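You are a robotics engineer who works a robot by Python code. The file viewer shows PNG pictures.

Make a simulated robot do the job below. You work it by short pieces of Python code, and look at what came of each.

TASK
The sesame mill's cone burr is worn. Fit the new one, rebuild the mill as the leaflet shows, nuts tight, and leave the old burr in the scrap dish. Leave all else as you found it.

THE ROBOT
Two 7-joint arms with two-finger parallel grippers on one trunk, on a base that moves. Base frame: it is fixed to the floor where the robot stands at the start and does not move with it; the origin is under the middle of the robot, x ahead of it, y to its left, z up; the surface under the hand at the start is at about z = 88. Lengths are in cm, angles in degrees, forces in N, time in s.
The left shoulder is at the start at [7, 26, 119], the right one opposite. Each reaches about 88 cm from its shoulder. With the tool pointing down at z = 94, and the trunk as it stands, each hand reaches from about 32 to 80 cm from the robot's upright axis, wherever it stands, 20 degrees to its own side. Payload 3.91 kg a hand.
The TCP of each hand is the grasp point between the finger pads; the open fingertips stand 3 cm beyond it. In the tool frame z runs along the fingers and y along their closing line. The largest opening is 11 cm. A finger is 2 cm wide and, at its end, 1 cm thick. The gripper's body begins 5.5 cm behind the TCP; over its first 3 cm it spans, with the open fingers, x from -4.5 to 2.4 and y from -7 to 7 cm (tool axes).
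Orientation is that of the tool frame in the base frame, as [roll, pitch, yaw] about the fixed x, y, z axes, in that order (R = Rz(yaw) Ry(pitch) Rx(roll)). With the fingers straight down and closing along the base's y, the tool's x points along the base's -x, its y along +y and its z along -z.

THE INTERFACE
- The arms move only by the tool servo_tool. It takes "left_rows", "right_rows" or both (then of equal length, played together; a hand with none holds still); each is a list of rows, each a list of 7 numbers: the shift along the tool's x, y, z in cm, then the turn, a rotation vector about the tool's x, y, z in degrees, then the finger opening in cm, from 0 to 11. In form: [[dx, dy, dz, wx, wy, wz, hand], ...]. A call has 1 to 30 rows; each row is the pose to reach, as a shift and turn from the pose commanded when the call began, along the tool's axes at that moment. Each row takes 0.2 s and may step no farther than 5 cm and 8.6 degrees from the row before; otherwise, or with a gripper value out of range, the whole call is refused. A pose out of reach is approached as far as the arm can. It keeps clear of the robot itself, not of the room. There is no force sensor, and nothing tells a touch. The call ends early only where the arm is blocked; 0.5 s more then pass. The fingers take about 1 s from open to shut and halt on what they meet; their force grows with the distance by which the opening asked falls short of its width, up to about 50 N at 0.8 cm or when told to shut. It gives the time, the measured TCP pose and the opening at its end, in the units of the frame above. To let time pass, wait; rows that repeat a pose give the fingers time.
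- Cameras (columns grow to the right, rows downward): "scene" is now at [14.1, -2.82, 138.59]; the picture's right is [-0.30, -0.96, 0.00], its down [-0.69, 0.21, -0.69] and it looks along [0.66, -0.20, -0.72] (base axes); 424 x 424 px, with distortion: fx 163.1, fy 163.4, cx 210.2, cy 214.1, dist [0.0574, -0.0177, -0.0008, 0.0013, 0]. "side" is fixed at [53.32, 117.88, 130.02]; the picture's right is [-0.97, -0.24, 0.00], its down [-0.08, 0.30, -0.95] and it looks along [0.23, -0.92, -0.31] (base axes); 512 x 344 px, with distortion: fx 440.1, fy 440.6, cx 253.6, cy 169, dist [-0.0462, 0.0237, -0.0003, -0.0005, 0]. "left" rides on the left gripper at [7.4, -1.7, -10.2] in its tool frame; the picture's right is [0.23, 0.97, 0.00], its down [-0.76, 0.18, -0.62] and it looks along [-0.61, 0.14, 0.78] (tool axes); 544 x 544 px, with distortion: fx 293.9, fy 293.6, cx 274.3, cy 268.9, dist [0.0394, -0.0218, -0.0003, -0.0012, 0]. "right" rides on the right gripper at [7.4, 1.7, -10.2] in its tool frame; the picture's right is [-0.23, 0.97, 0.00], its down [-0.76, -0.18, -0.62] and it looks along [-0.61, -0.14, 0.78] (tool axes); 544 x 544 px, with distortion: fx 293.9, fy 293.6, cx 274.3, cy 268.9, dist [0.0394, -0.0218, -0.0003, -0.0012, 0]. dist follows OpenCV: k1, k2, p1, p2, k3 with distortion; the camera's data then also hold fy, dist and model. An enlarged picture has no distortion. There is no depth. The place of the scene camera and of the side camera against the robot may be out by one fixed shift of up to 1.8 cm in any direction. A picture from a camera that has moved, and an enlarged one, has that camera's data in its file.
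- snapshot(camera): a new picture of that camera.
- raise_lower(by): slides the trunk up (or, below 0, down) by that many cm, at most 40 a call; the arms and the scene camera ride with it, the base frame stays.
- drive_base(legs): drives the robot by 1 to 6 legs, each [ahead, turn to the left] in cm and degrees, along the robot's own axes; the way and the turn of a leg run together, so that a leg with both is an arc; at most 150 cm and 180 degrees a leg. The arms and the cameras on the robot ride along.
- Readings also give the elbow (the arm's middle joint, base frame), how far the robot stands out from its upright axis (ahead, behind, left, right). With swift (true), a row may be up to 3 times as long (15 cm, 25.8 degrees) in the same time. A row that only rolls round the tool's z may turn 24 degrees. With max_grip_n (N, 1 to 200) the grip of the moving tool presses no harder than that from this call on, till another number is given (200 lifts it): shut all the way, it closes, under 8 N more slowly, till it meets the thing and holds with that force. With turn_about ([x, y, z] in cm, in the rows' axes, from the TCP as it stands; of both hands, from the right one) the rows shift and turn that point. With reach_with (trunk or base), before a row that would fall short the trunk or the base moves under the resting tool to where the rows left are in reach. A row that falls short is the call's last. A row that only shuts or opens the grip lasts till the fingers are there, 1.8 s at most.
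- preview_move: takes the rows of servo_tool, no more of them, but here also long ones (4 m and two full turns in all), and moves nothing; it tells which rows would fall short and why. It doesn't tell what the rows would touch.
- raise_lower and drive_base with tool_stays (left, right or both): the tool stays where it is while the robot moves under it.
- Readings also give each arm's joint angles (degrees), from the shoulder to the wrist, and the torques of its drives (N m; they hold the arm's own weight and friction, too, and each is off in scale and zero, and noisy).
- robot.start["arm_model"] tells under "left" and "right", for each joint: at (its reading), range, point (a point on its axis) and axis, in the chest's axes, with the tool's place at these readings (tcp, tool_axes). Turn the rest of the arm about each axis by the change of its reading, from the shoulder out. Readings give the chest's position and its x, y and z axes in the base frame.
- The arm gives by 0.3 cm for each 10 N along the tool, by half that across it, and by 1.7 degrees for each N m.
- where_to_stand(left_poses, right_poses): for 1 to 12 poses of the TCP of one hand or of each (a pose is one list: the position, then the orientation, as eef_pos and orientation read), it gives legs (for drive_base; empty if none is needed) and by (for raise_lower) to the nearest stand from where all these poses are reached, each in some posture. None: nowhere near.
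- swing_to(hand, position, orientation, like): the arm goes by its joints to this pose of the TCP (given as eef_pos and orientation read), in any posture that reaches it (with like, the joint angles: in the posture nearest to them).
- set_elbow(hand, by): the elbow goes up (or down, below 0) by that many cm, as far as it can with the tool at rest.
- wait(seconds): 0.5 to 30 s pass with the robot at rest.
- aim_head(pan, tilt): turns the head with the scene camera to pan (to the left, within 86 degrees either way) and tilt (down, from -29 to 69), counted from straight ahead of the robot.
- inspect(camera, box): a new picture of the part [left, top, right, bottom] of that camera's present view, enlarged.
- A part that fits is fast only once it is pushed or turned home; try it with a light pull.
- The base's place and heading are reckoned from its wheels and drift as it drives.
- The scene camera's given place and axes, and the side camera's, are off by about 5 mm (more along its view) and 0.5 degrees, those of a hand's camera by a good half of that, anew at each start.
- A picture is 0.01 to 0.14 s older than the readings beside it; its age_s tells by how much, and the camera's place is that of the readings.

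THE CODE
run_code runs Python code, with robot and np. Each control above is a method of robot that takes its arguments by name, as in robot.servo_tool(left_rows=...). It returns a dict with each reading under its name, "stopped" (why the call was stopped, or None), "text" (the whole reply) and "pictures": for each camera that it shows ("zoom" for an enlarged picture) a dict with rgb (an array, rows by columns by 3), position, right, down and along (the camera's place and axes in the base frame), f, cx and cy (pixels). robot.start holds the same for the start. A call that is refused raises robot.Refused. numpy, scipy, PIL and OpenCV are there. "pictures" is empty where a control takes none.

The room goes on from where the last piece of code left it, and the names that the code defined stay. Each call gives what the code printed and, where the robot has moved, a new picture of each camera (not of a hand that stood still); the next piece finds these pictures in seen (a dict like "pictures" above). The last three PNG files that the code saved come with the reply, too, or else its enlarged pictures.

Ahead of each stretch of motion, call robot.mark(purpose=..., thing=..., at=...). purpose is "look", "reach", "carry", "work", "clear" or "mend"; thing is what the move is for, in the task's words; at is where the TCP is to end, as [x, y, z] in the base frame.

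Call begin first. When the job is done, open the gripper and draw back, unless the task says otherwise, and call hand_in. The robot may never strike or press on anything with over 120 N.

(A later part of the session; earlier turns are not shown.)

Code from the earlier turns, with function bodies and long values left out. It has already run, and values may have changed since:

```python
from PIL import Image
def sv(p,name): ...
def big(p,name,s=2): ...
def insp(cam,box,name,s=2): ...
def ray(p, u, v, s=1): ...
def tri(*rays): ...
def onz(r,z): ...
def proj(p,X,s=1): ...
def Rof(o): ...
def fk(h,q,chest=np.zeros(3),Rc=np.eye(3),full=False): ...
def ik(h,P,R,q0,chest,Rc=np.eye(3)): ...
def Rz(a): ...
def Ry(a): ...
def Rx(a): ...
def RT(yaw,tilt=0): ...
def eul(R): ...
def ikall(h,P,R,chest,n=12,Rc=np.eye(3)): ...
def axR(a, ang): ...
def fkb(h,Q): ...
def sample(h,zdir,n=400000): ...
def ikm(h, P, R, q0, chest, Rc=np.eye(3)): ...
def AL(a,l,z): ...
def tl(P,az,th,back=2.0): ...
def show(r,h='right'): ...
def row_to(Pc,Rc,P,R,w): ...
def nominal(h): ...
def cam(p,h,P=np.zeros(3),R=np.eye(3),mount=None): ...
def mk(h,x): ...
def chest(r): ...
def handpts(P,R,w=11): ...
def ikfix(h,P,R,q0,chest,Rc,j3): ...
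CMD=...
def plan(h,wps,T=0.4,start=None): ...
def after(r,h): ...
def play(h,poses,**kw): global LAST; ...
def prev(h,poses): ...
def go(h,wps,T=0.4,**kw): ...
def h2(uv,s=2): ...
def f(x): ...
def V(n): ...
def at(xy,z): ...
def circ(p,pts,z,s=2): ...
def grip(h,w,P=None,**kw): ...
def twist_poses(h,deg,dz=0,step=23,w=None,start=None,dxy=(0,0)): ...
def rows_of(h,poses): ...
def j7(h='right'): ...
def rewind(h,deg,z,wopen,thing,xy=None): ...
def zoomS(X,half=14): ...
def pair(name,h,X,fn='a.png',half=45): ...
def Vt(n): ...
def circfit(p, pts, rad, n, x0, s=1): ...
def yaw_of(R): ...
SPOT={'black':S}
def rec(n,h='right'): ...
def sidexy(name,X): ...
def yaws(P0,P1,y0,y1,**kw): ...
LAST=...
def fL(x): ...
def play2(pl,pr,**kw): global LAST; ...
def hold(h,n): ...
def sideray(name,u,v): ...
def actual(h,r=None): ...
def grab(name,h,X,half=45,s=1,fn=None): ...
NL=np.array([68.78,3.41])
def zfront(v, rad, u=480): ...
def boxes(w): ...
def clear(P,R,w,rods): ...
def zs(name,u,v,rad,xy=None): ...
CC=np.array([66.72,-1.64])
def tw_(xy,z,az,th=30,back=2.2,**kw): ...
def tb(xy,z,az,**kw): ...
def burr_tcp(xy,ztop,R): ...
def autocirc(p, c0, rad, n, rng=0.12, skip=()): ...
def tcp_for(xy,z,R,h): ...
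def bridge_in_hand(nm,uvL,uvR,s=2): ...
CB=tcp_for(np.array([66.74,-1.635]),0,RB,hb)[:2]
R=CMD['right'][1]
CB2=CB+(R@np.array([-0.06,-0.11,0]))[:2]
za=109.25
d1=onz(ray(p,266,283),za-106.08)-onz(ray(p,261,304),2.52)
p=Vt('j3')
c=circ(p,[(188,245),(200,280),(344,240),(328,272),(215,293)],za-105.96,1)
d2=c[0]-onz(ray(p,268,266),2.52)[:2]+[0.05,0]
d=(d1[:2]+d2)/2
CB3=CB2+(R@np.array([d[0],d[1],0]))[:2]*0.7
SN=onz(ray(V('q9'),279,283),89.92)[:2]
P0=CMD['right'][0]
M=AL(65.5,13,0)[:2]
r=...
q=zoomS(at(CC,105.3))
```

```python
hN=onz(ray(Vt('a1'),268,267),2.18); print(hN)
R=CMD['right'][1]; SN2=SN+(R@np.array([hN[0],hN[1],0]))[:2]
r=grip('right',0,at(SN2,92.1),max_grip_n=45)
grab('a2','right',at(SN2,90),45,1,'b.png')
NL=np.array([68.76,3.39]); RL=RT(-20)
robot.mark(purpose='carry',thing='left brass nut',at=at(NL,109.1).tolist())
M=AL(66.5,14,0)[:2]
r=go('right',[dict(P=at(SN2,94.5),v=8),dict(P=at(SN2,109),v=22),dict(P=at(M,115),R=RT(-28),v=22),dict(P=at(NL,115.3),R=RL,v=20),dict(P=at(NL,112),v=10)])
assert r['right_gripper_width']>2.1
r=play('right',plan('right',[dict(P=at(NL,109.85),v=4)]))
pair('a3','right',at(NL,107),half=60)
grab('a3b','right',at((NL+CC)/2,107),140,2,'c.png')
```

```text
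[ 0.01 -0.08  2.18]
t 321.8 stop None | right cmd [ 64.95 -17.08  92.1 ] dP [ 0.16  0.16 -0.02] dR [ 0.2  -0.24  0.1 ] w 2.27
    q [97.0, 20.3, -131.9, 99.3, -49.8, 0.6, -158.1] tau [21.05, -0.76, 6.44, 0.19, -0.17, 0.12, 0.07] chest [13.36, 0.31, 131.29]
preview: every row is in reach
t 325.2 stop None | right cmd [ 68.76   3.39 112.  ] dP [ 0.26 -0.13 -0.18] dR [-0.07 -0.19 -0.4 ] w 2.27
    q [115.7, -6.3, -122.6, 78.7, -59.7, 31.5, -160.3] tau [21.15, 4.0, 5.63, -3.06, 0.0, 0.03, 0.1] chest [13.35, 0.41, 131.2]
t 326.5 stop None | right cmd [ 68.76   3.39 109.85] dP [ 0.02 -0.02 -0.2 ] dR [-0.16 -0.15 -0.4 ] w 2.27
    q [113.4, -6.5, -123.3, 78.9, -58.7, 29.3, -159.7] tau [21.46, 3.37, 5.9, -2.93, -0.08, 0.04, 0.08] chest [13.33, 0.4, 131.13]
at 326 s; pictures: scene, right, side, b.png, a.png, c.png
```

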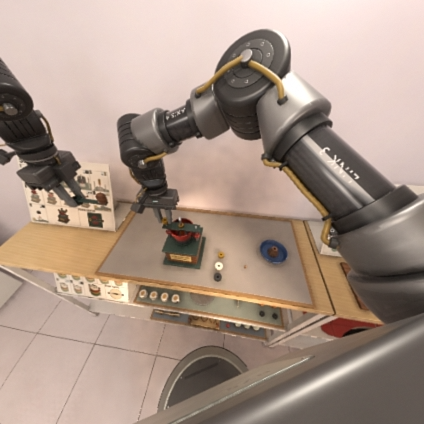

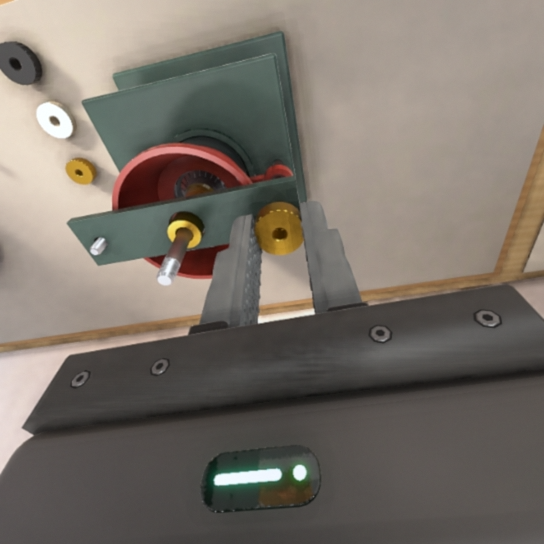

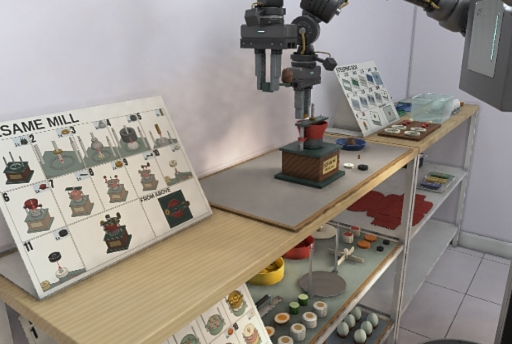

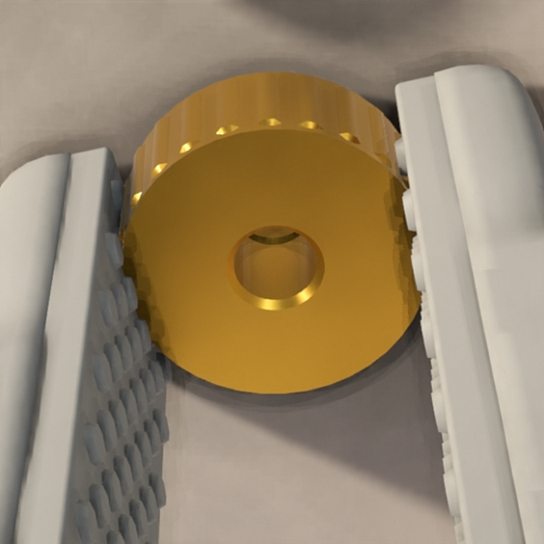

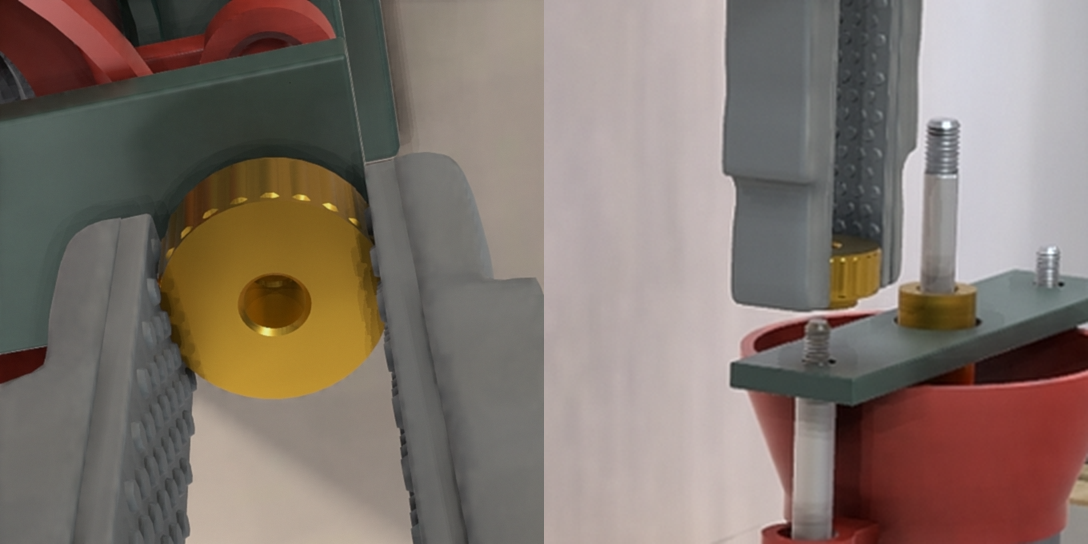

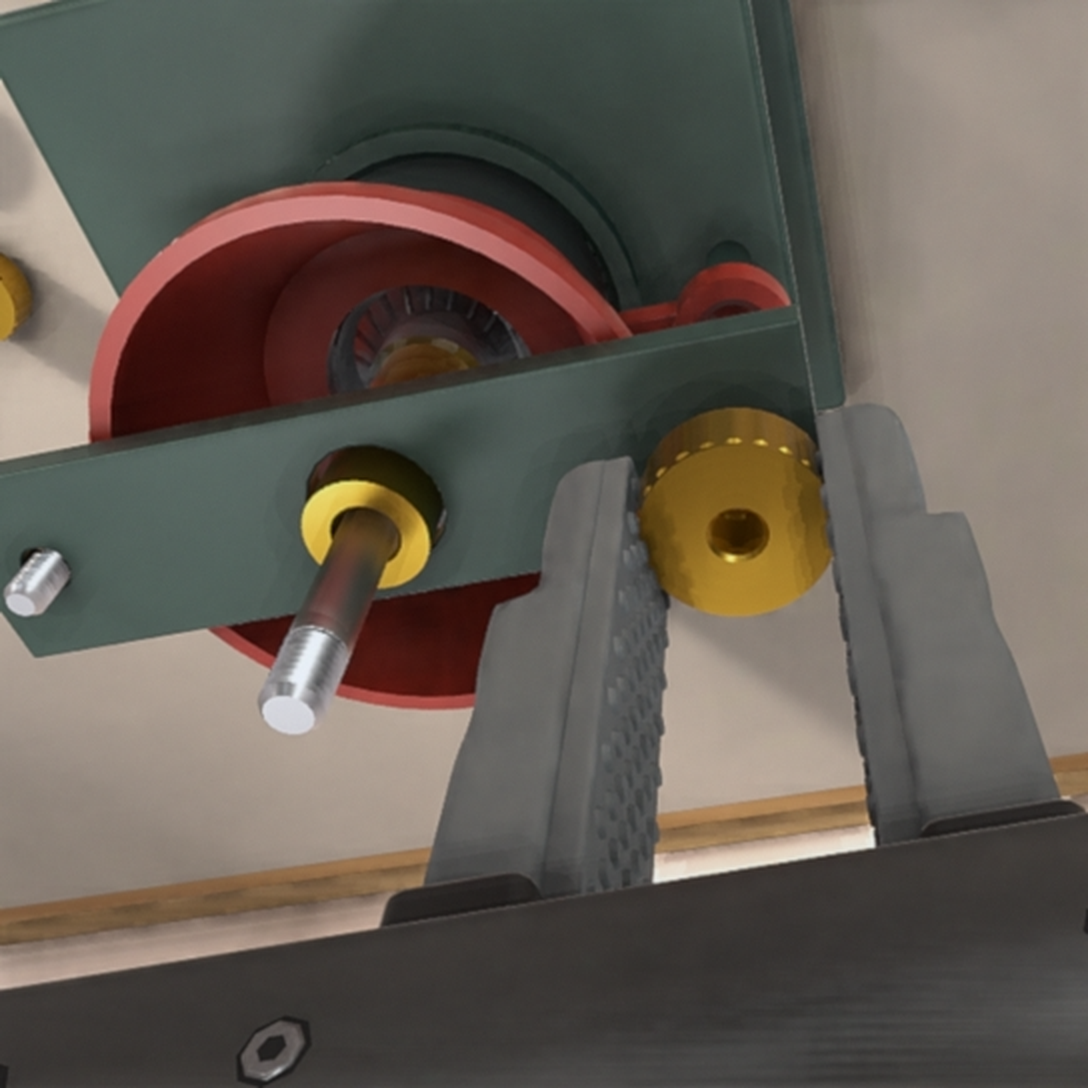

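```python
p=Vt('a3b'); za=109.7
for za in (109.6,109.7,109.8):
    sh=onz(ray(p,289,714,2),za-109.8); nr=onz(ray(p,19,600,2),za-106.08); u=(sh-nr)[:2]; print(za,sh,nr,np.linalg.norm(u),'NL in tool',sh[:2]+u/np.linalg.norm(u)*5.41,'nut',onz(ray(p,739,535,2),2.18))
print('nut bottom z',zs('a3',826,311,0.7,NL),'stud tip',zs('a3',818,323,0,NL))
```

```text
109.6 [ 0.28 -5.37 -0.2 ] [  0.55 -10.74   3.52] 5.376273667639253 NL in tool [0.   0.03] nut [-0.01 -0.01  2.18]
109.7 [ 0.2  -5.44 -0.1 ] [  0.5  -10.83   3.62] 5.3978619601599345 NL in tool [-0.09 -0.03] nut [-0.01 -0.01  2.18]
109.8 [ 0.13 -5.5   0.  ] [  0.44 -10.91   3.72] 5.4195250125507535 NL in tool [-0.18 -0.1 ] nut [-0.01 -0.01  2.18]
nut bottom z 106.44 stud tip 106.03
at 326 s; pictures: none, as the robot has not moved
```

```python
NLc=NL+(RL@np.array([-0.09,-0.04,0]))[:2]; print(NLc)
r=play('right',plan('right',[dict(P=at(NLc,109.6),v=1.5),dict(P=at(NLc,109.0),v=1.5)]))
pair('a4','right',at(NL,107),half=45)
```

```text
[68.83  3.32]
t 327.5 stop None | right cmd [ 68.83   3.32 109.  ] dP [0.09 0.02 0.16] dR [-0.2  -0.25 -0.4 ] w 2.27
    q [112.8, -6.6, -123.5, 78.7, -58.4, 28.7, -159.6] tau [21.22, 2.66, 6.29, -2.85, 0.03, 0.14, 0.07] chest [13.33, 0.38, 131.13]
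at 328 s; pictures: scene, right, side, a.png
```

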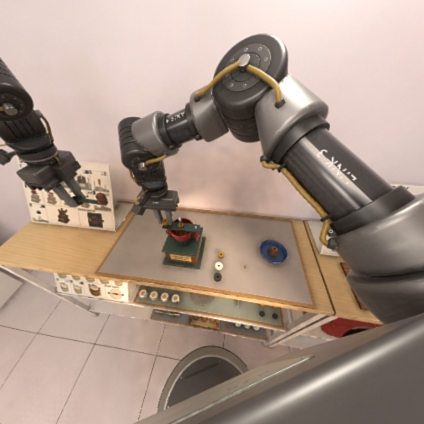

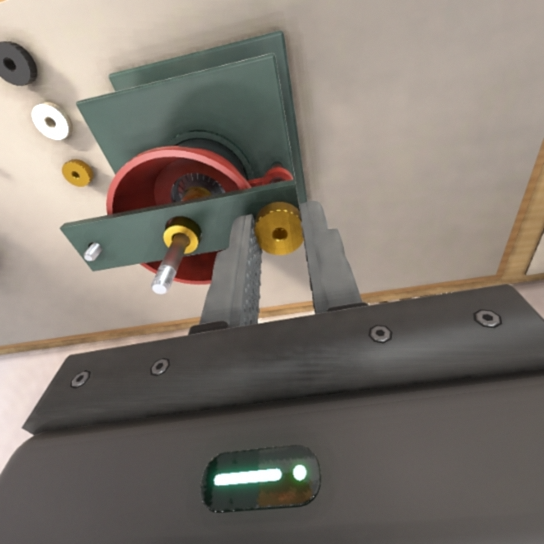

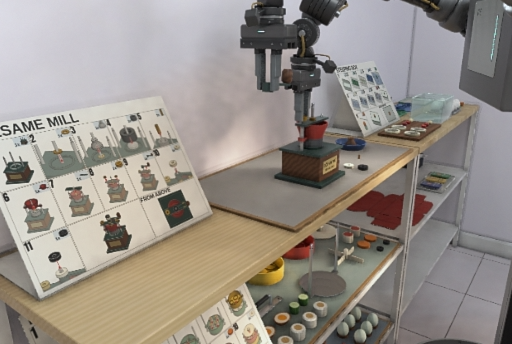

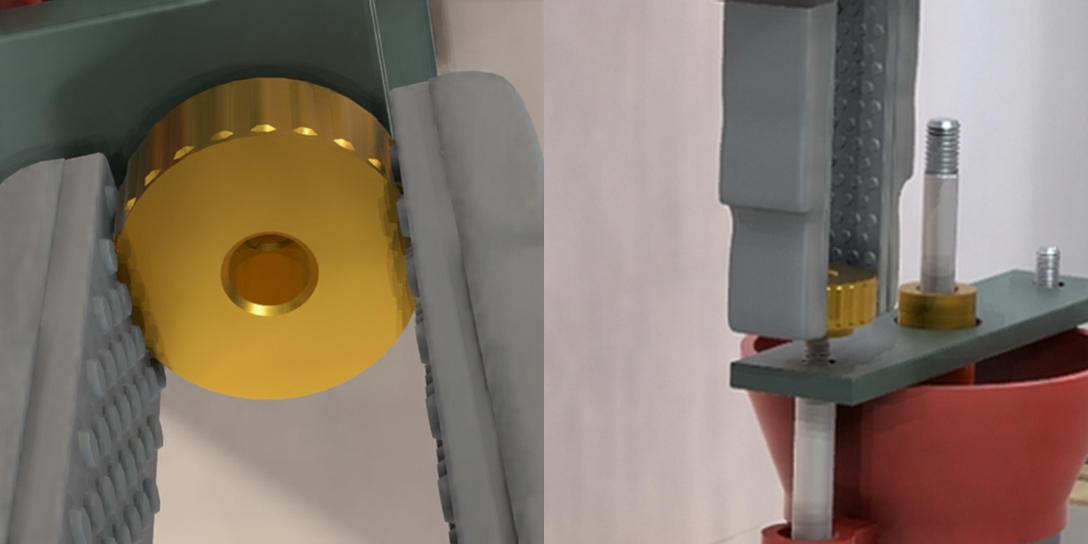

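```python
robot.mark(purpose='work',thing='left brass nut: screw on',at=at(NLc,108.6).tolist())
NLc=NL+np.array([0.02,-0.02])
ps=plan('right',[dict(P=at(NLc,108.72),v=1.5)]); ps+=twist_poses('right',-322,-0.10,start=ps[-1])
r=play('right',ps)
pair('a5','right',at(NL,107),half=45)
```

```text
t 331.6 stop None | right cmd [ 68.78   3.37 108.62] dP [ 0.15 -0.06  0.09] dR [ 0.16 -0.16 -0.4 ] w 2.27
    q [105.4, -3.9, -110.1, 74.8, -73.3, 20.1, 154.6] tau [19.34, 1.73, 5.91, -0.53, -0.48, 0.68, 0.1] chest [13.34, 0.4, 131.16]
at 332 s; pictures: scene, right, side, a.png
```

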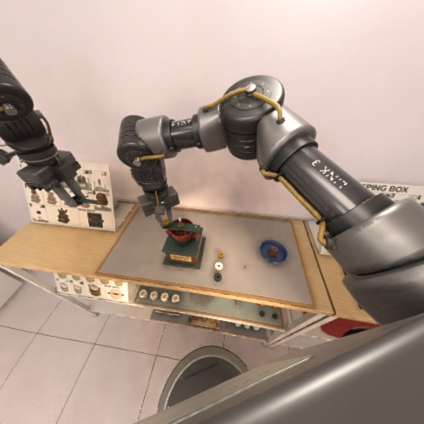

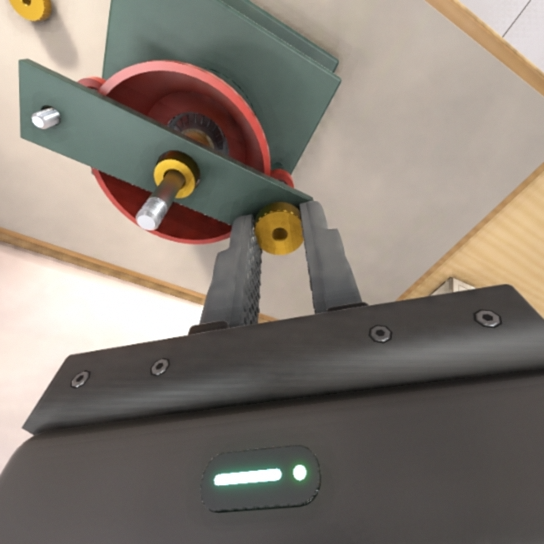

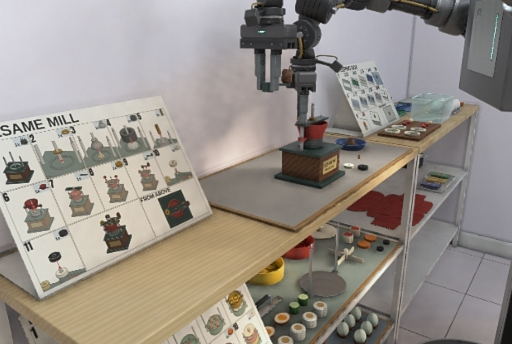

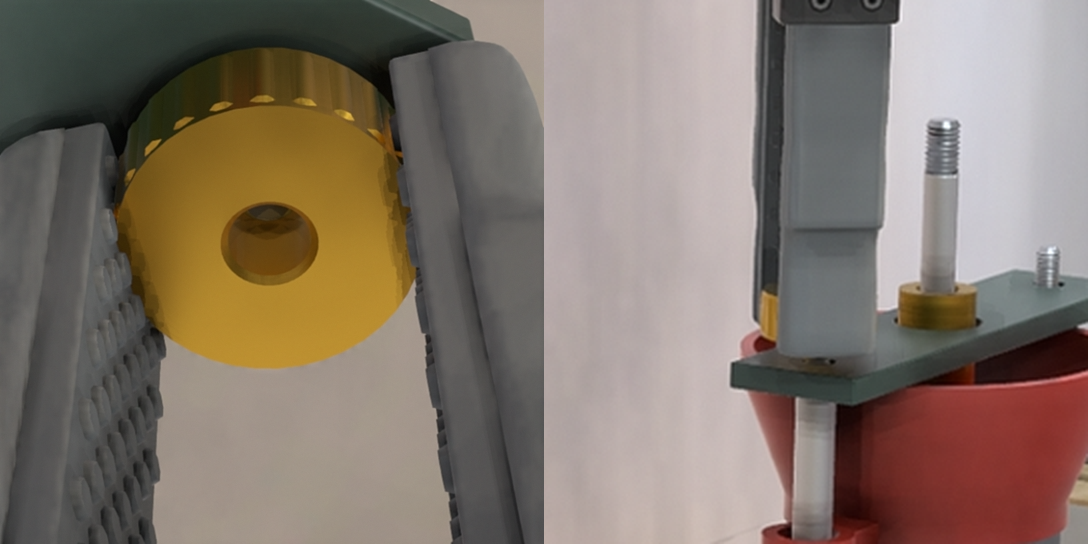

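```python
for i,z in enumerate((108.88,108.79)):
    r=rewind('right',324,z,3.6,'left brass nut: screw on',NLc)
    r=play('right',twist_poses('right',-324,-0.12))
    pair('a6%d'%i,'right',at(NL,106.7),'ab'[i]+'.png',half=45)
```

```text
t 336.4 stop None | right cmd [ 68.78   3.37 108.88] dP [-0.03  0.07 -0.03] dR [-0.13 -0.06  0.1 ] w 2.27
    q [118.2, -9.8, -134.4, 81.6, -43.9, 33.9, -154.4] tau [21.69, 3.47, 4.91, -3.63, 0.06, -0.09, 0.13] chest [13.39, 0.46, 131.13]
t 339.8 stop None | right cmd [ 68.78   3.37 108.76] dP [ 0.01 -0.04  0.07] dR [-0.1  -0.03 -0.3 ] w 2.27
    q [105.1, -4.0, -109.5, 74.4, -74.2, 19.9, 154.1] tau [22.18, 2.08, 6.63, -2.56, -0.25, -0.4, 0.04] chest [13.38, 0.39, 131.22]
t 344.6 stop None | right cmd [ 68.78   3.37 108.79] dP [ 0.   -0.01 -0.1 ] dR [-0.03 -0.1   0.2 ] w 2.27
    q [117.1, -9.2, -133.0, 81.3, -45.7, 32.9, -155.6] tau [21.57, 3.63, 5.0, -3.44, -0.16, -0.03, 0.11] chest [13.32, 0.54, 131.05]
t 348.1 stop None | right cmd [ 68.78   3.37 108.67] dP [ 0.11 -0.07 -0.1 ] dR [ 0.06 -0.19 -0.2 ] w 2.27
    q [106.0, -4.0, -111.6, 75.5, -71.6, 20.8, 155.4] tau [23.81, 3.13, 7.44, -2.04, -0.56, 0.15, 0.12] chest [13.4, 0.42, 131.32]
at 348 s; pictures: scene, side, a.png, b.png
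```

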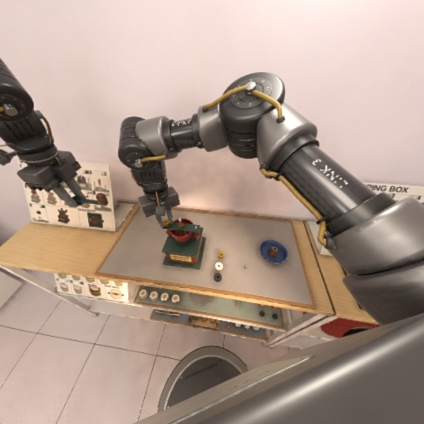

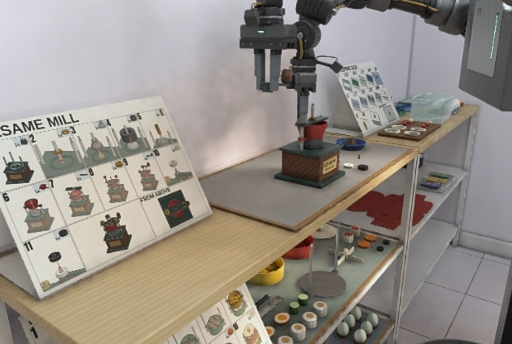

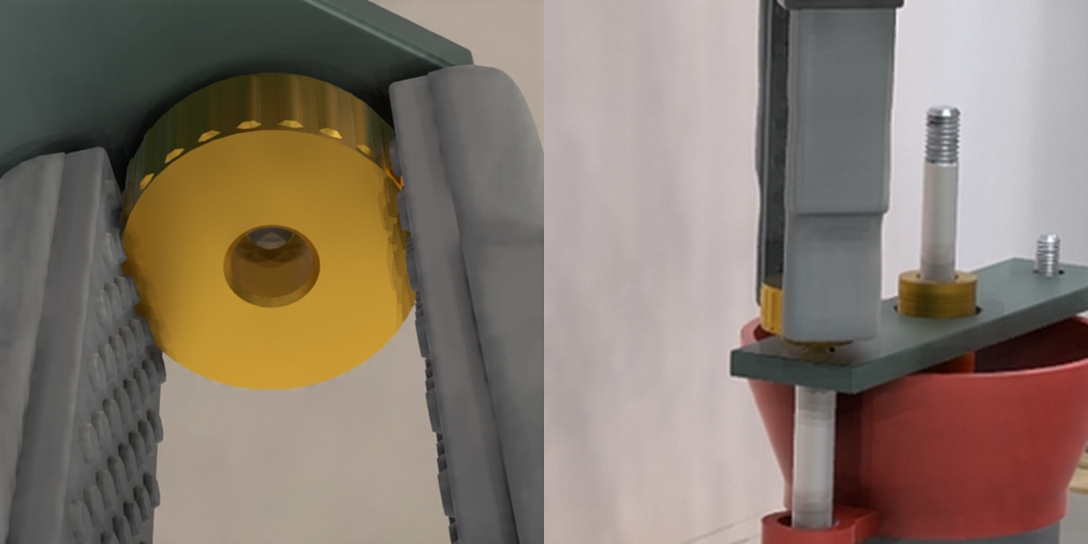

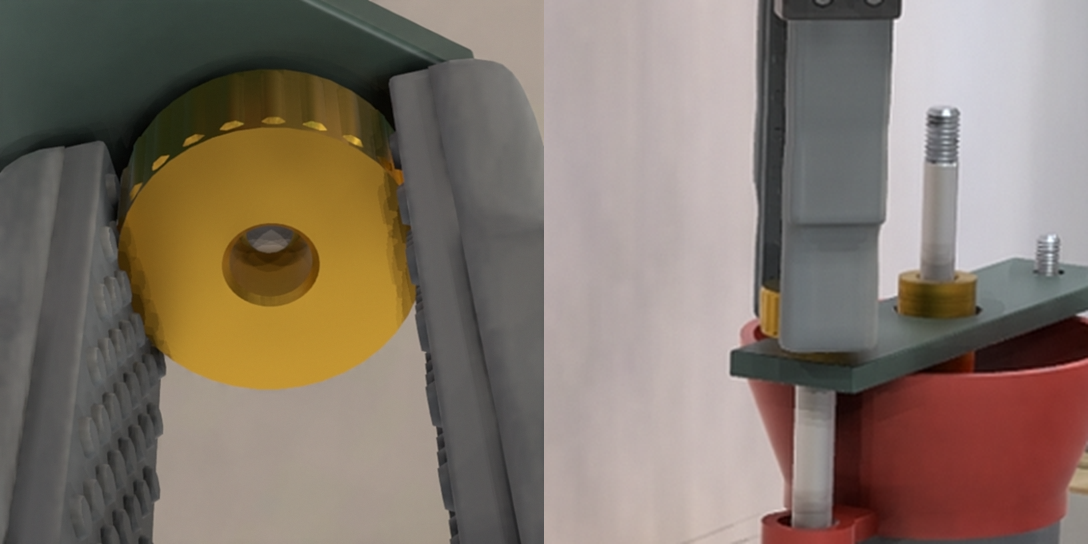

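```python
r=rewind('right',324,108.70,3.6,'left brass nut: screw on',NLc)
r=play('right',twist_poses('right',-324,-0.12))
assert abs(r['right_joint torques'][6])<0.3
r=rewind('right',230,108.62,3.6,'left brass nut: tighten',NLc)
r=play('right',twist_poses('right',-125,-0.05))
pair('a7','right',at(NL,106.5),half=45)
q=robot.inspect(camera='side',box=[270,120,380,195])['pictures']['zoom']; big(q,'b.png',2)
```

```text
t 352.4 stop None | right cmd [ 68.78   3.37 108.7 ] dP [-0.05  0.09  0.01] dR [ 0.06 -0.13  0.2 ] w 2.29
    q [116.6, -8.7, -131.7, 81.4, -47.3, 32.1, -156.2] tau [21.41, 3.43, 4.85, -3.68, -0.26, 0.14, 0.09] chest [13.5, 0.41, 131.39]
t 355.8 stop None | right cmd [ 68.78   3.37 108.58] dP [ 0.01 -0.11  0.  ] dR [ 0.25 -0.13 -0.2 ] w 2.26
    q [105.3, -3.8, -110.1, 74.9, -73.2, 20.2, 154.5] tau [22.04, 1.99, 6.49, -2.29, -0.21, -0.29, 0.04] chest [13.49, 0.37, 131.42]
t 360.0 stop None | right cmd [ 68.78   3.37 108.62] dP [0.04 0.18 0.09] dR [-0.22 -0.02  0.1 ] w 2.34
    q [113.9, -7.6, -127.0, 79.6, -54.0, 30.1, -65.9] tau [22.62, 3.95, 5.13, -3.84, -0.71, -0.1, 0.1] chest [13.33, 0.52, 131.23]
t 361.7 stop None | right cmd [ 68.78   3.37 108.57] dP [ 0.12 -0.11 -0.01] dR [-0.   0.   0.1] w 2.34
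    q [106.7, -4.4, -112.9, 75.3, -70.7, 22.2, 50.2] tau [23.02, 2.42, 7.17, -2.96, 0.03, -0.33, 0.09] chest [13.33, 0.32, 131.1]
at 362 s; pictures: scene, right, side, a.png, b.png
```

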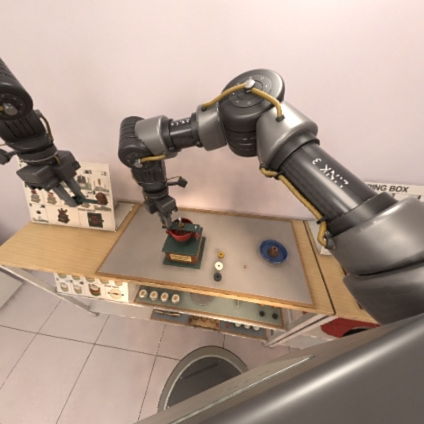

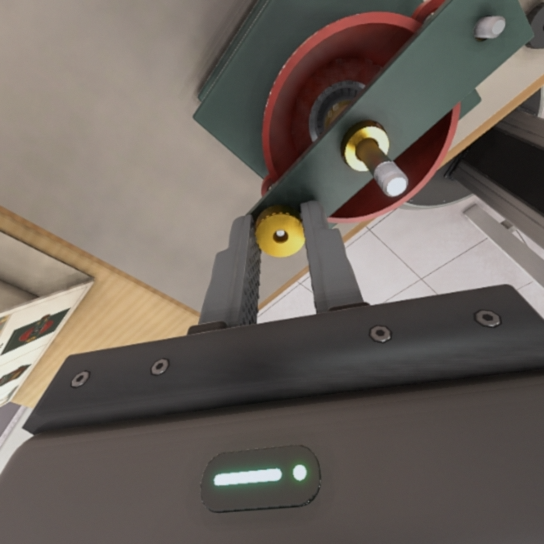

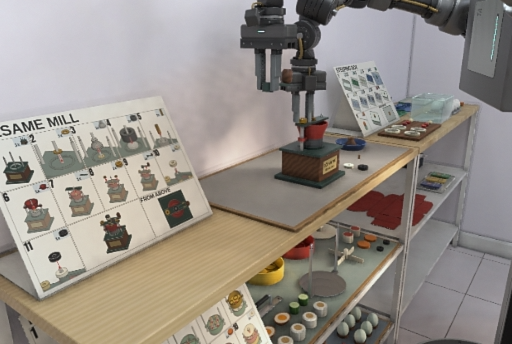

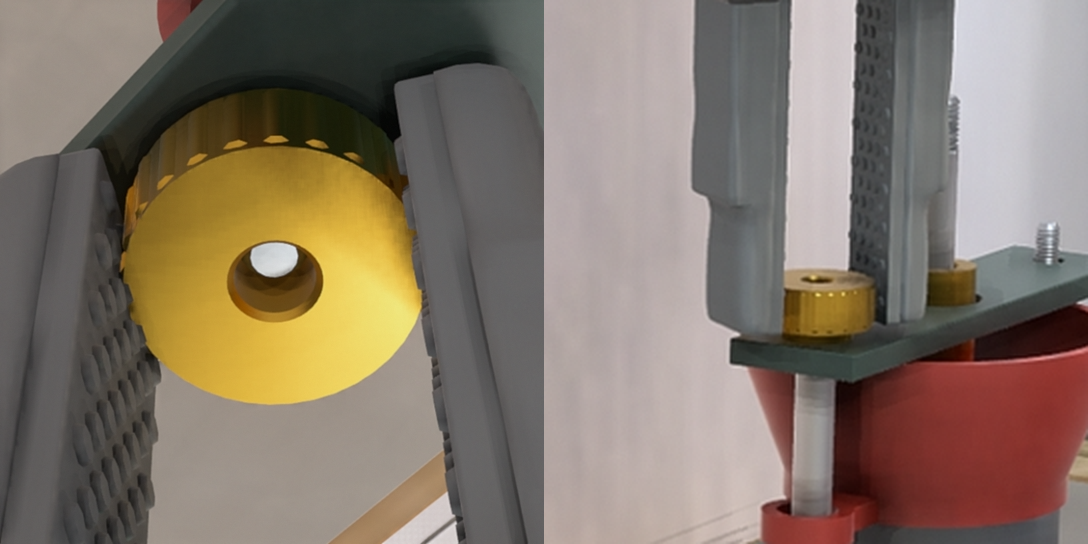

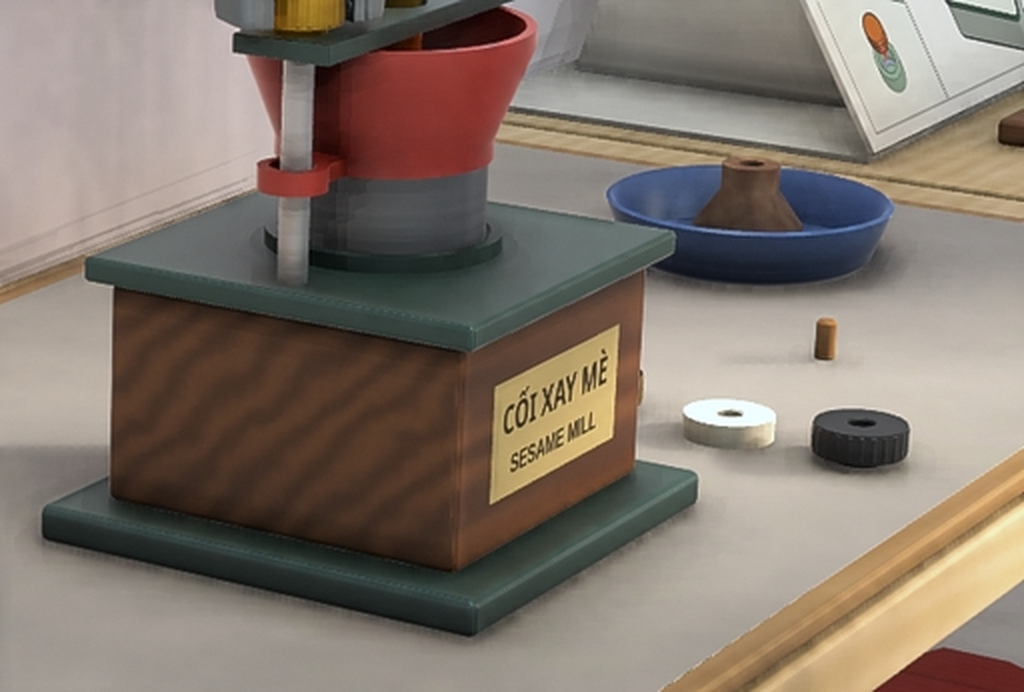

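```python
def tighten(X,step=20,nmax=5,lim=0.4,tag='t'):
    ims=[]
    for i in range(nmax):
        r=play('right',twist_poses('right',-step,0,step=12))
        ims.append(np.asarray(grab(tag+str(i),'right',X,45)['rgb'])[40:340,100:440])
        if abs(r['right_joint torques'][6])>lim: break
    Image.fromarray(np.hstack(ims)).save('a.png'); return r
r=tighten(at(NL,106.5),nmax=3,lim=0.3)
```

```text
t 362.7 stop None | right cmd [ 68.78   3.37 108.57] dP [ 0.09 -0.12 -0.01] dR [-0.02  0.1   0.1 ] w 2.34
    q [105.7, -4.3, -111.9, 74.8, -71.7, 21.2, 69.6] tau [22.17, 1.99, 7.55, -2.73, 0.54, -0.33, 0.18] chest [13.25, 0.42, 131.4]
t 363.7 stop None | right cmd [ 68.78   3.37 108.57] dP [ 0.01 -0.19  0.04] dR [-0.1   0.01  0.4 ] w 2.34
    q [105.9, -4.3, -112.0, 75.0, -71.7, 21.3, 89.6] tau [22.1, 1.67, 7.33, -3.03, 0.41, -0.29, 0.21] chest [13.29, 0.42, 131.26]
t 364.9 stop None | right cmd [ 68.78   3.37 108.57] dP [-0.02 -0.19  0.04] dR [0.  0.  0.2] w 2.34
    q [105.8, -4.1, -111.5, 75.1, -72.0, 21.0, 109.7] tau [21.89, 1.09, 7.2, -2.86, 0.39, -0.22, 0.22] chest [13.3, 0.35, 131.23]
at 365 s; pictures: scene, right, side, a.png
```

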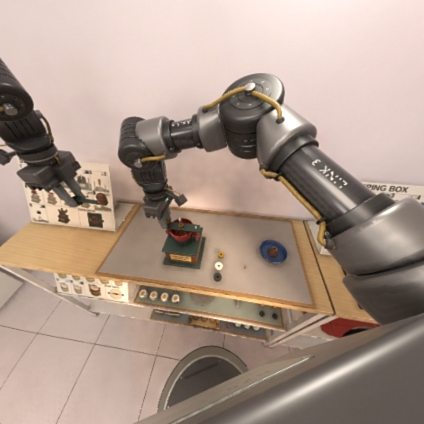

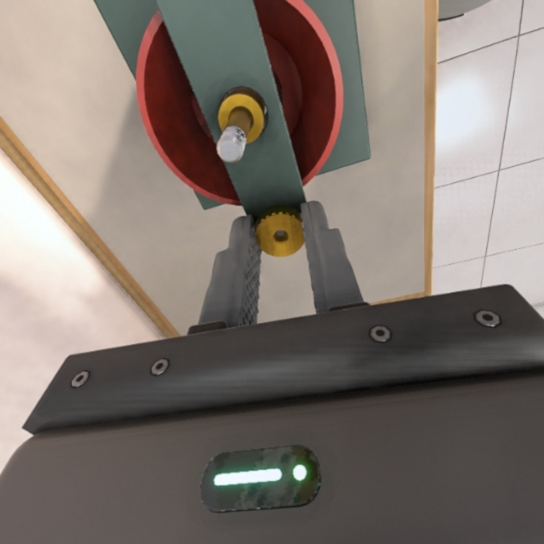

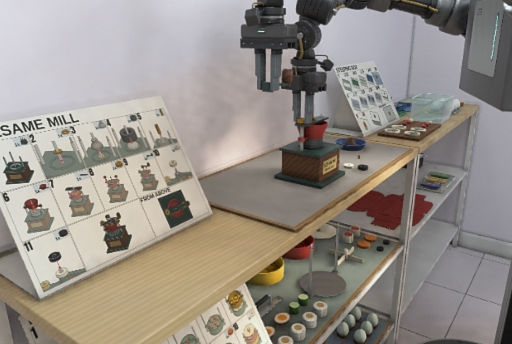

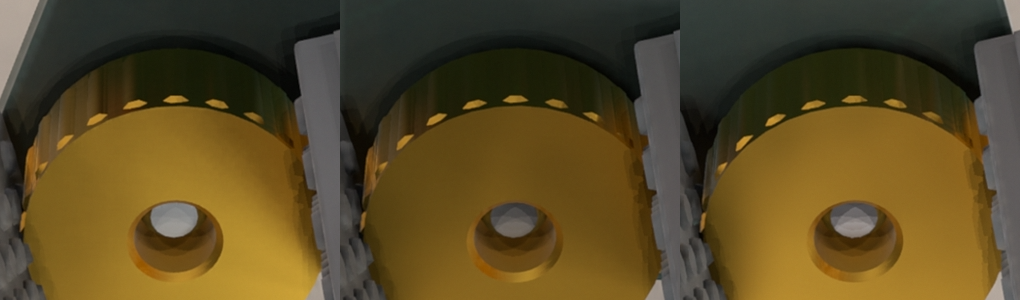

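```python
r=tighten(at(NL,106.5),step=18,nmax=3,lim=0.33)
```

```text
t 365.9 stop None | right cmd [ 68.78   3.37 108.57] dP [0.01 0.01 0.04] dR [-0.07  0.07  0.3 ] w 2.28
    q [106.3, -4.2, -111.9, 75.3, -71.6, 21.5, 127.8] tau [22.78, 3.87, 6.39, -2.26, -0.79, -0.21, 0.23] chest [13.35, 0.53, 131.05]
t 367.0 stop None | right cmd [ 68.78   3.37 108.57] dP [0.   0.01 0.04] dR [-0.  -0.   0.3] w 2.25
    q [106.4, -4.3, -112.4, 75.5, -71.0, 21.6, 146.1] tau [20.77, 1.26, 6.99, -1.48, -0.07, 0.45, 0.27] chest [13.35, 0.29, 131.17]
t 368.0 stop None | right cmd [ 68.78   3.37 108.57] dP [0.   0.01 0.04] dR [-0.03  0.2   0.5 ] w 2.25
    q [105.4, -4.1, -110.5, 74.6, -73.1, 20.5, 162.8] tau [21.3, 2.11, 6.81, -2.04, -0.11, -0.05, 0.32] chest [13.34, 0.36, 131.1]
at 368 s; pictures: scene, right, side, a.png
```

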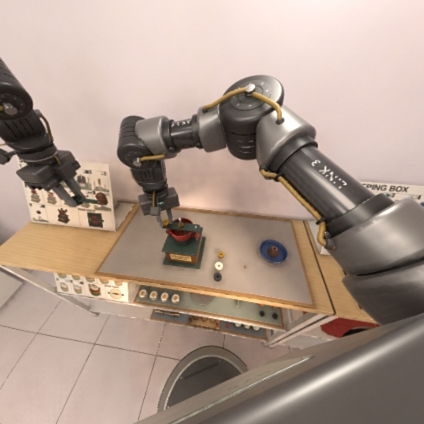

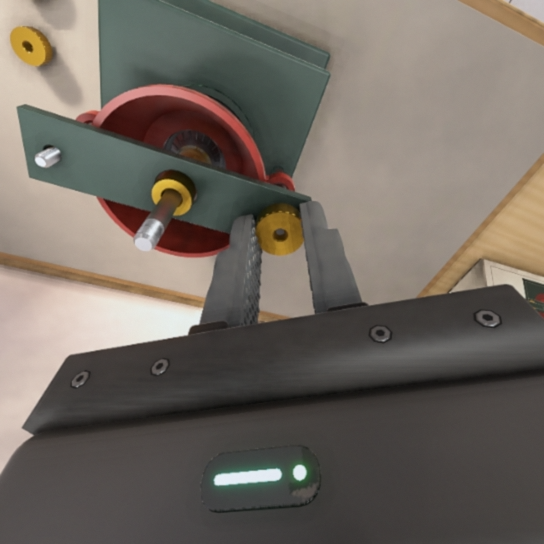

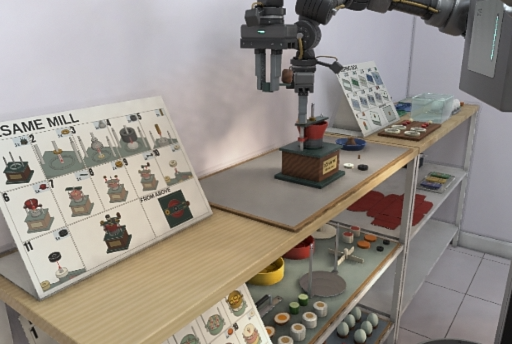

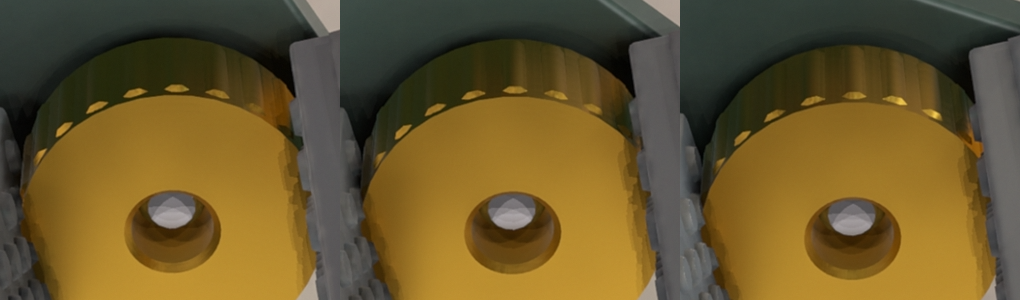

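```python
r=rewind('right',140,108.60,3.6,'left brass nut: tighten',NLc)
g0=np.asarray(grab('t_','right',at(NL,106.5),45,1,'b.png')['rgb'])
r=tighten(at(NL,106.5),step=20,nmax=4,lim=0.45)
```

```text
t 371.2 stop None | right cmd [ 68.78   3.37 108.6 ] dP [ 0.05 -0.01  0.04] dR [-0.22  0.02  0.1 ] w 2.31
    q [113.6, -7.6, -127.1, 79.4, -54.0, 30.0, 33.1] tau [21.39, 3.09, 4.93, -2.65, -0.17, -0.11, 0.11] chest [13.35, 0.4, 131.37]
t 372.3 stop None | right cmd [ 68.78   3.37 108.6 ] dP [ 0.04 -0.03  0.04] dR [-0.15 -0.13  0.5 ] w 2.31
    q [111.6, -6.5, -123.0, 78.4, -59.1, 27.8, 49.9] tau [20.08, 2.79, 6.65, -2.12, -0.13, 0.49, 0.42] chest [13.38, 0.36, 131.37]
t 373.3 stop None | right cmd [ 68.78   3.37 108.6 ] dP [ 0.03 -0.04  0.04] dR [-0.16  0.16  0.6 ] w 2.31
    q [109.4, -5.6, -119.0, 77.0, -64.0, 25.8, 67.1] tau [22.25, 3.07, 6.68, -3.51, -0.16, -0.07, 0.42] chest [13.35, 0.38, 131.37]
t 374.4 stop None | right cmd [ 68.78   3.37 108.6 ] dP [ 0.01 -0.04  0.03] dR [-0.2  0.   0.5] w 2.31
    q [107.3, -4.7, -114.8, 75.9, -68.5, 23.1, 84.9] tau [22.55, 3.58, 6.86, -2.57, -0.24, -0.22, 0.45] chest [13.33, 0.39, 131.37]
t 375.4 stop None | right cmd [ 68.78   3.37 108.6 ] dP [ 0.   -0.04  0.03] dR [-0.06  0.13  0.7 ] w 2.31
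    q [106.8, -4.5, -113.4, 75.4, -70.2, 22.5, 103.8] tau [24.04, 3.14, 6.86, -3.7, -0.24, -0.52, 0.56] chest [13.38, 0.37, 131.32]
at 375 s; pictures: scene, right, side, b.png, a.png
```

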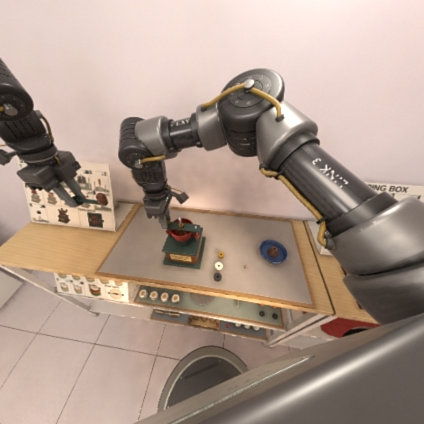

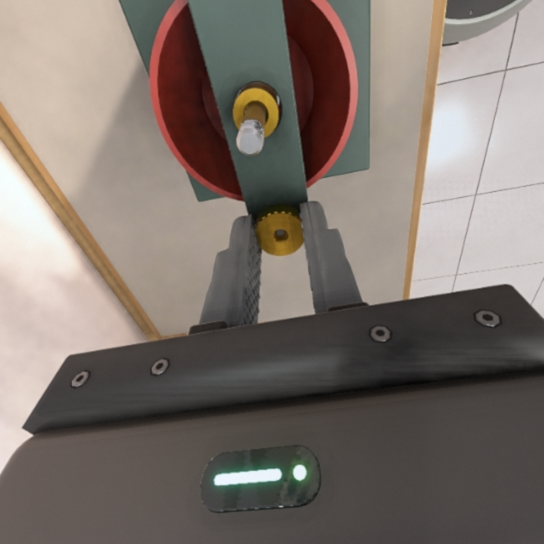

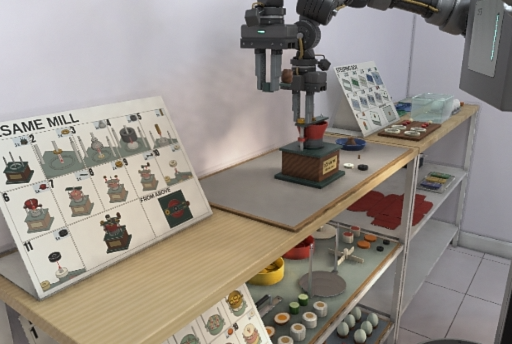

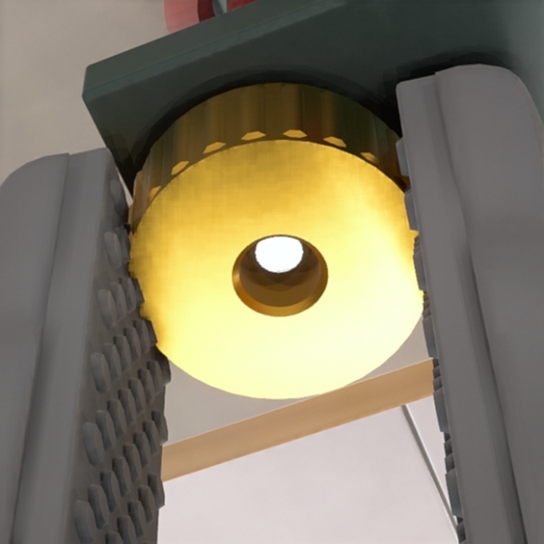

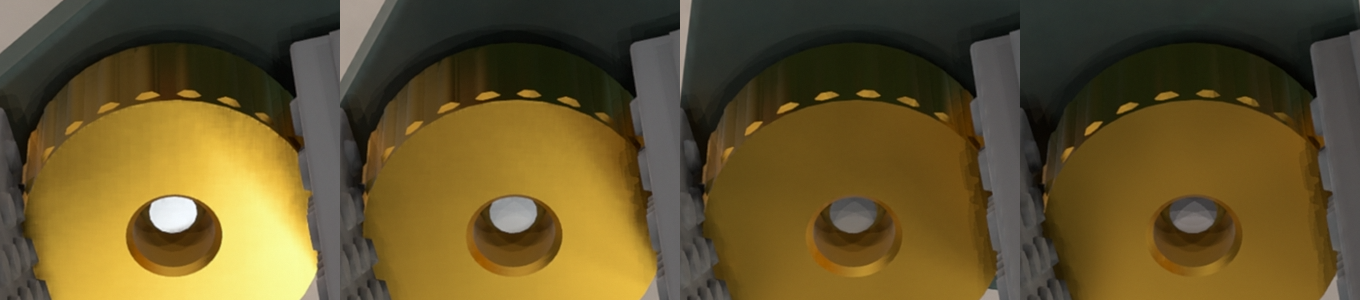

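```python
print(LAST['text'][:1500])
print(yaw_of(CMD['right'][1]))
s=robot.snapshot(camera='scene')['pictures']['scene']; big(s,'a.png',2)
s2=robot.snapshot(camera='side')['pictures']['side']; big(s2,'b.png',2)
s3=robot.snapshot(camera='right')['pictures']['right']; big(s3,'c.png',1.5)
```

```text
t: 375.4
left_eef_pos: [73.12, 26.55, 119.98]
left_orientation: [180.0, -0.1, 68.0]
left_gripper_width: 2.31
left_joint angles: [123.8, 15.5, -130.7, 77.5, -67.4, 37.8, 32.5]
left_joint torques: [23.98, -1.53, 5.34, -3.26, 0.07, 0.11, -0.09]
left_elbow: [50.04, 36.41, 150.35]
right_eef_pos: [68.78, 3.33, 108.63]
right_orientation: [179.9, -0.1, -110.3]
right_gripper_width: 2.31
right_joint angles: [106.8, -4.5, -113.4, 75.4, -70.2, 22.5, 103.8]
right_joint torques: [24.04, 3.14, 6.86, -3.7, -0.24, -0.52, 0.56]
right_elbow: [57.9, -17.06, 141.25]
right joints allow a turn about the tool's z of: [70.0, -300.0]
trunk travel left (down, up): [-82.2, 11.8]
robot x, y, heading: [13.05, 0.83, 3.4]
stands out: [67.2, 28.4, 42.1, 32.3]
chest position: [13.38, 0.37, 131.32]
chest axes: [[0.9984, 0.0567, 0.0001], [-0.0567, 0.9984, -0.0002], [-0.0001, 0.0002, 1.0]]
head pan, tilt: [-17.2, 46.4]
68.99999999999997
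at 375 s; pictures: a.png, b.png, c.png
```

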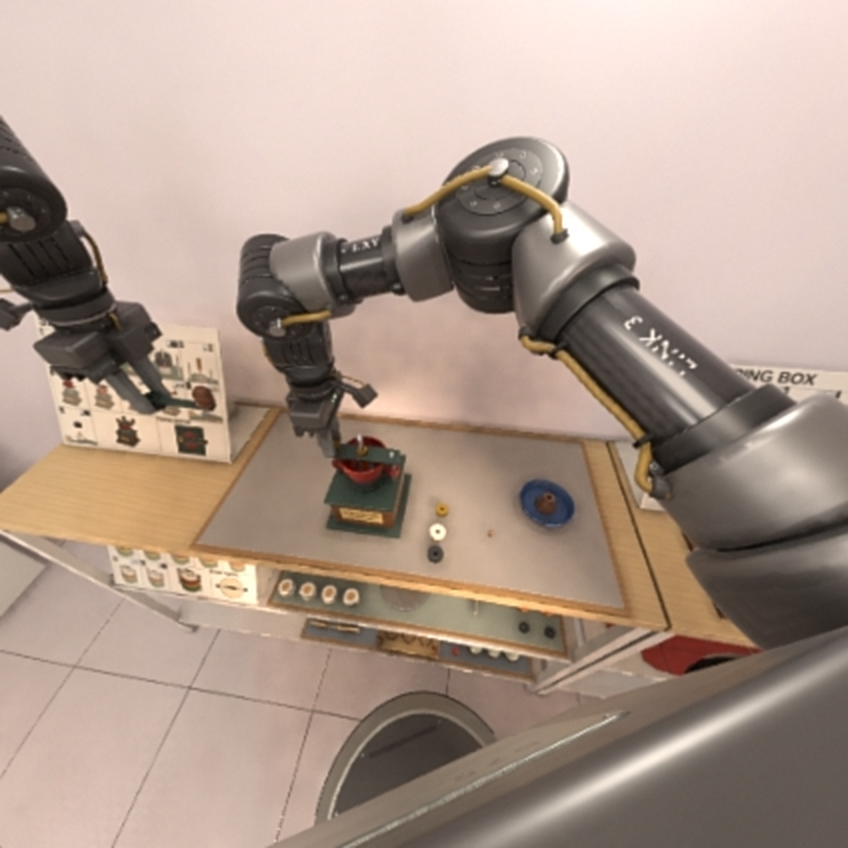

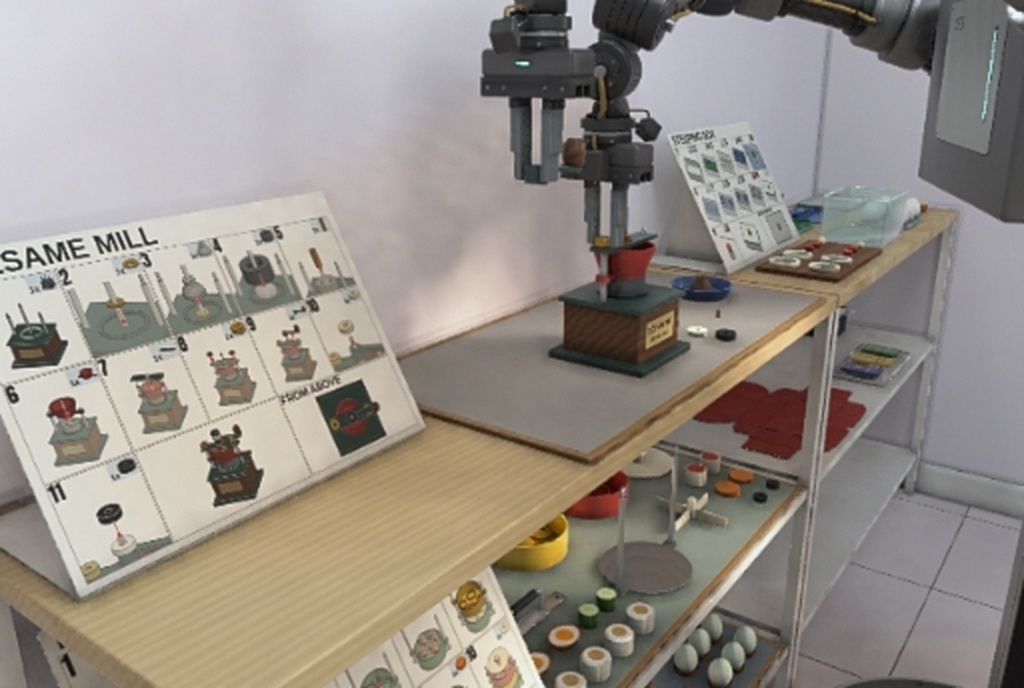

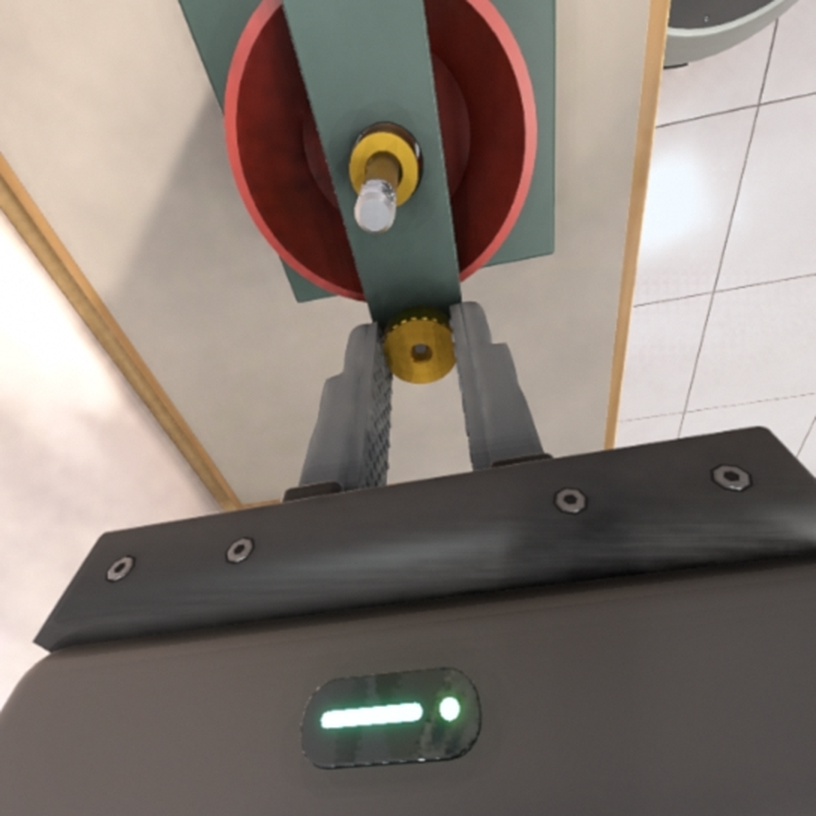

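```python
P0=CMD['right'][0].copy(); S=SPOT['nutR']
robot.mark(purpose='clear',thing='left brass nut',at=at(P0[:2],114.5).tolist())
grip('right',3.7)
robot.mark(purpose='reach',thing='right brass nut',at=at(S,95.0).tolist())
A=at(P0[:2],114.5); Bp=at(S+np.array([0.3,0.8]),113.5); C=at(S,95.0)
wps=[dict(P=at(P0[:2],110.5),v=12)]+yaws(at(P0[:2],110.5),A,69,110,v=14)+yaws(A,Bp,110,250,v=20)+yaws(Bp,at(S,99),250,334,v=20)+[dict(P=C,v=12)]
ps=plan('right',wps)
print(len(ps)); 
for p in ps: print(np.round(p[0],1),round(yaw_of(p[1])))
print(prev('right',ps))
```

```text
t 376.2 stop None | right cmd [ 68.78   3.37 108.6 ] dP [0.23 0.   0.07] dR [-0.15  0.17 -0.1 ] w 3.71
    q [106.8, -4.5, -113.4, 75.1, -70.4, 22.6, 104.4] tau [21.4, 1.82, 6.58, -1.97, -0.16, 0.14, -0.01] chest [13.36, 0.41, 131.19]
17
[ 68.8   3.4 109.2] 69
[ 68.8   3.4 110.8] 77
[ 68.7   3.3 112.9] 94
[ 68.3   2.2 114.1] 115
[ 67.3  -0.  114.3] 137
[ 66.1  -2.8 114.2] 158
[ 64.9  -5.5 114. ] 179
[ 63.7  -8.2 113.9] -160
[ 62.6 -11.  113.7] -138
[ 61.5 -13.3 113.1] -117
[ 61.  -14.6 110.9] -96
[ 60.9 -14.9 107.4] -74
[ 60.8 -15.1 103.7] -53
[ 60.7 -15.3 100.2] -35
[ 60.7 -15.4  97.4] -27
[ 60.7 -15.4  95.6] -26
[ 60.7 -15.4  95. ] -26
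preview: every row is in reach
every row is in reach
at 376 s; pictures: scene, right, side
```

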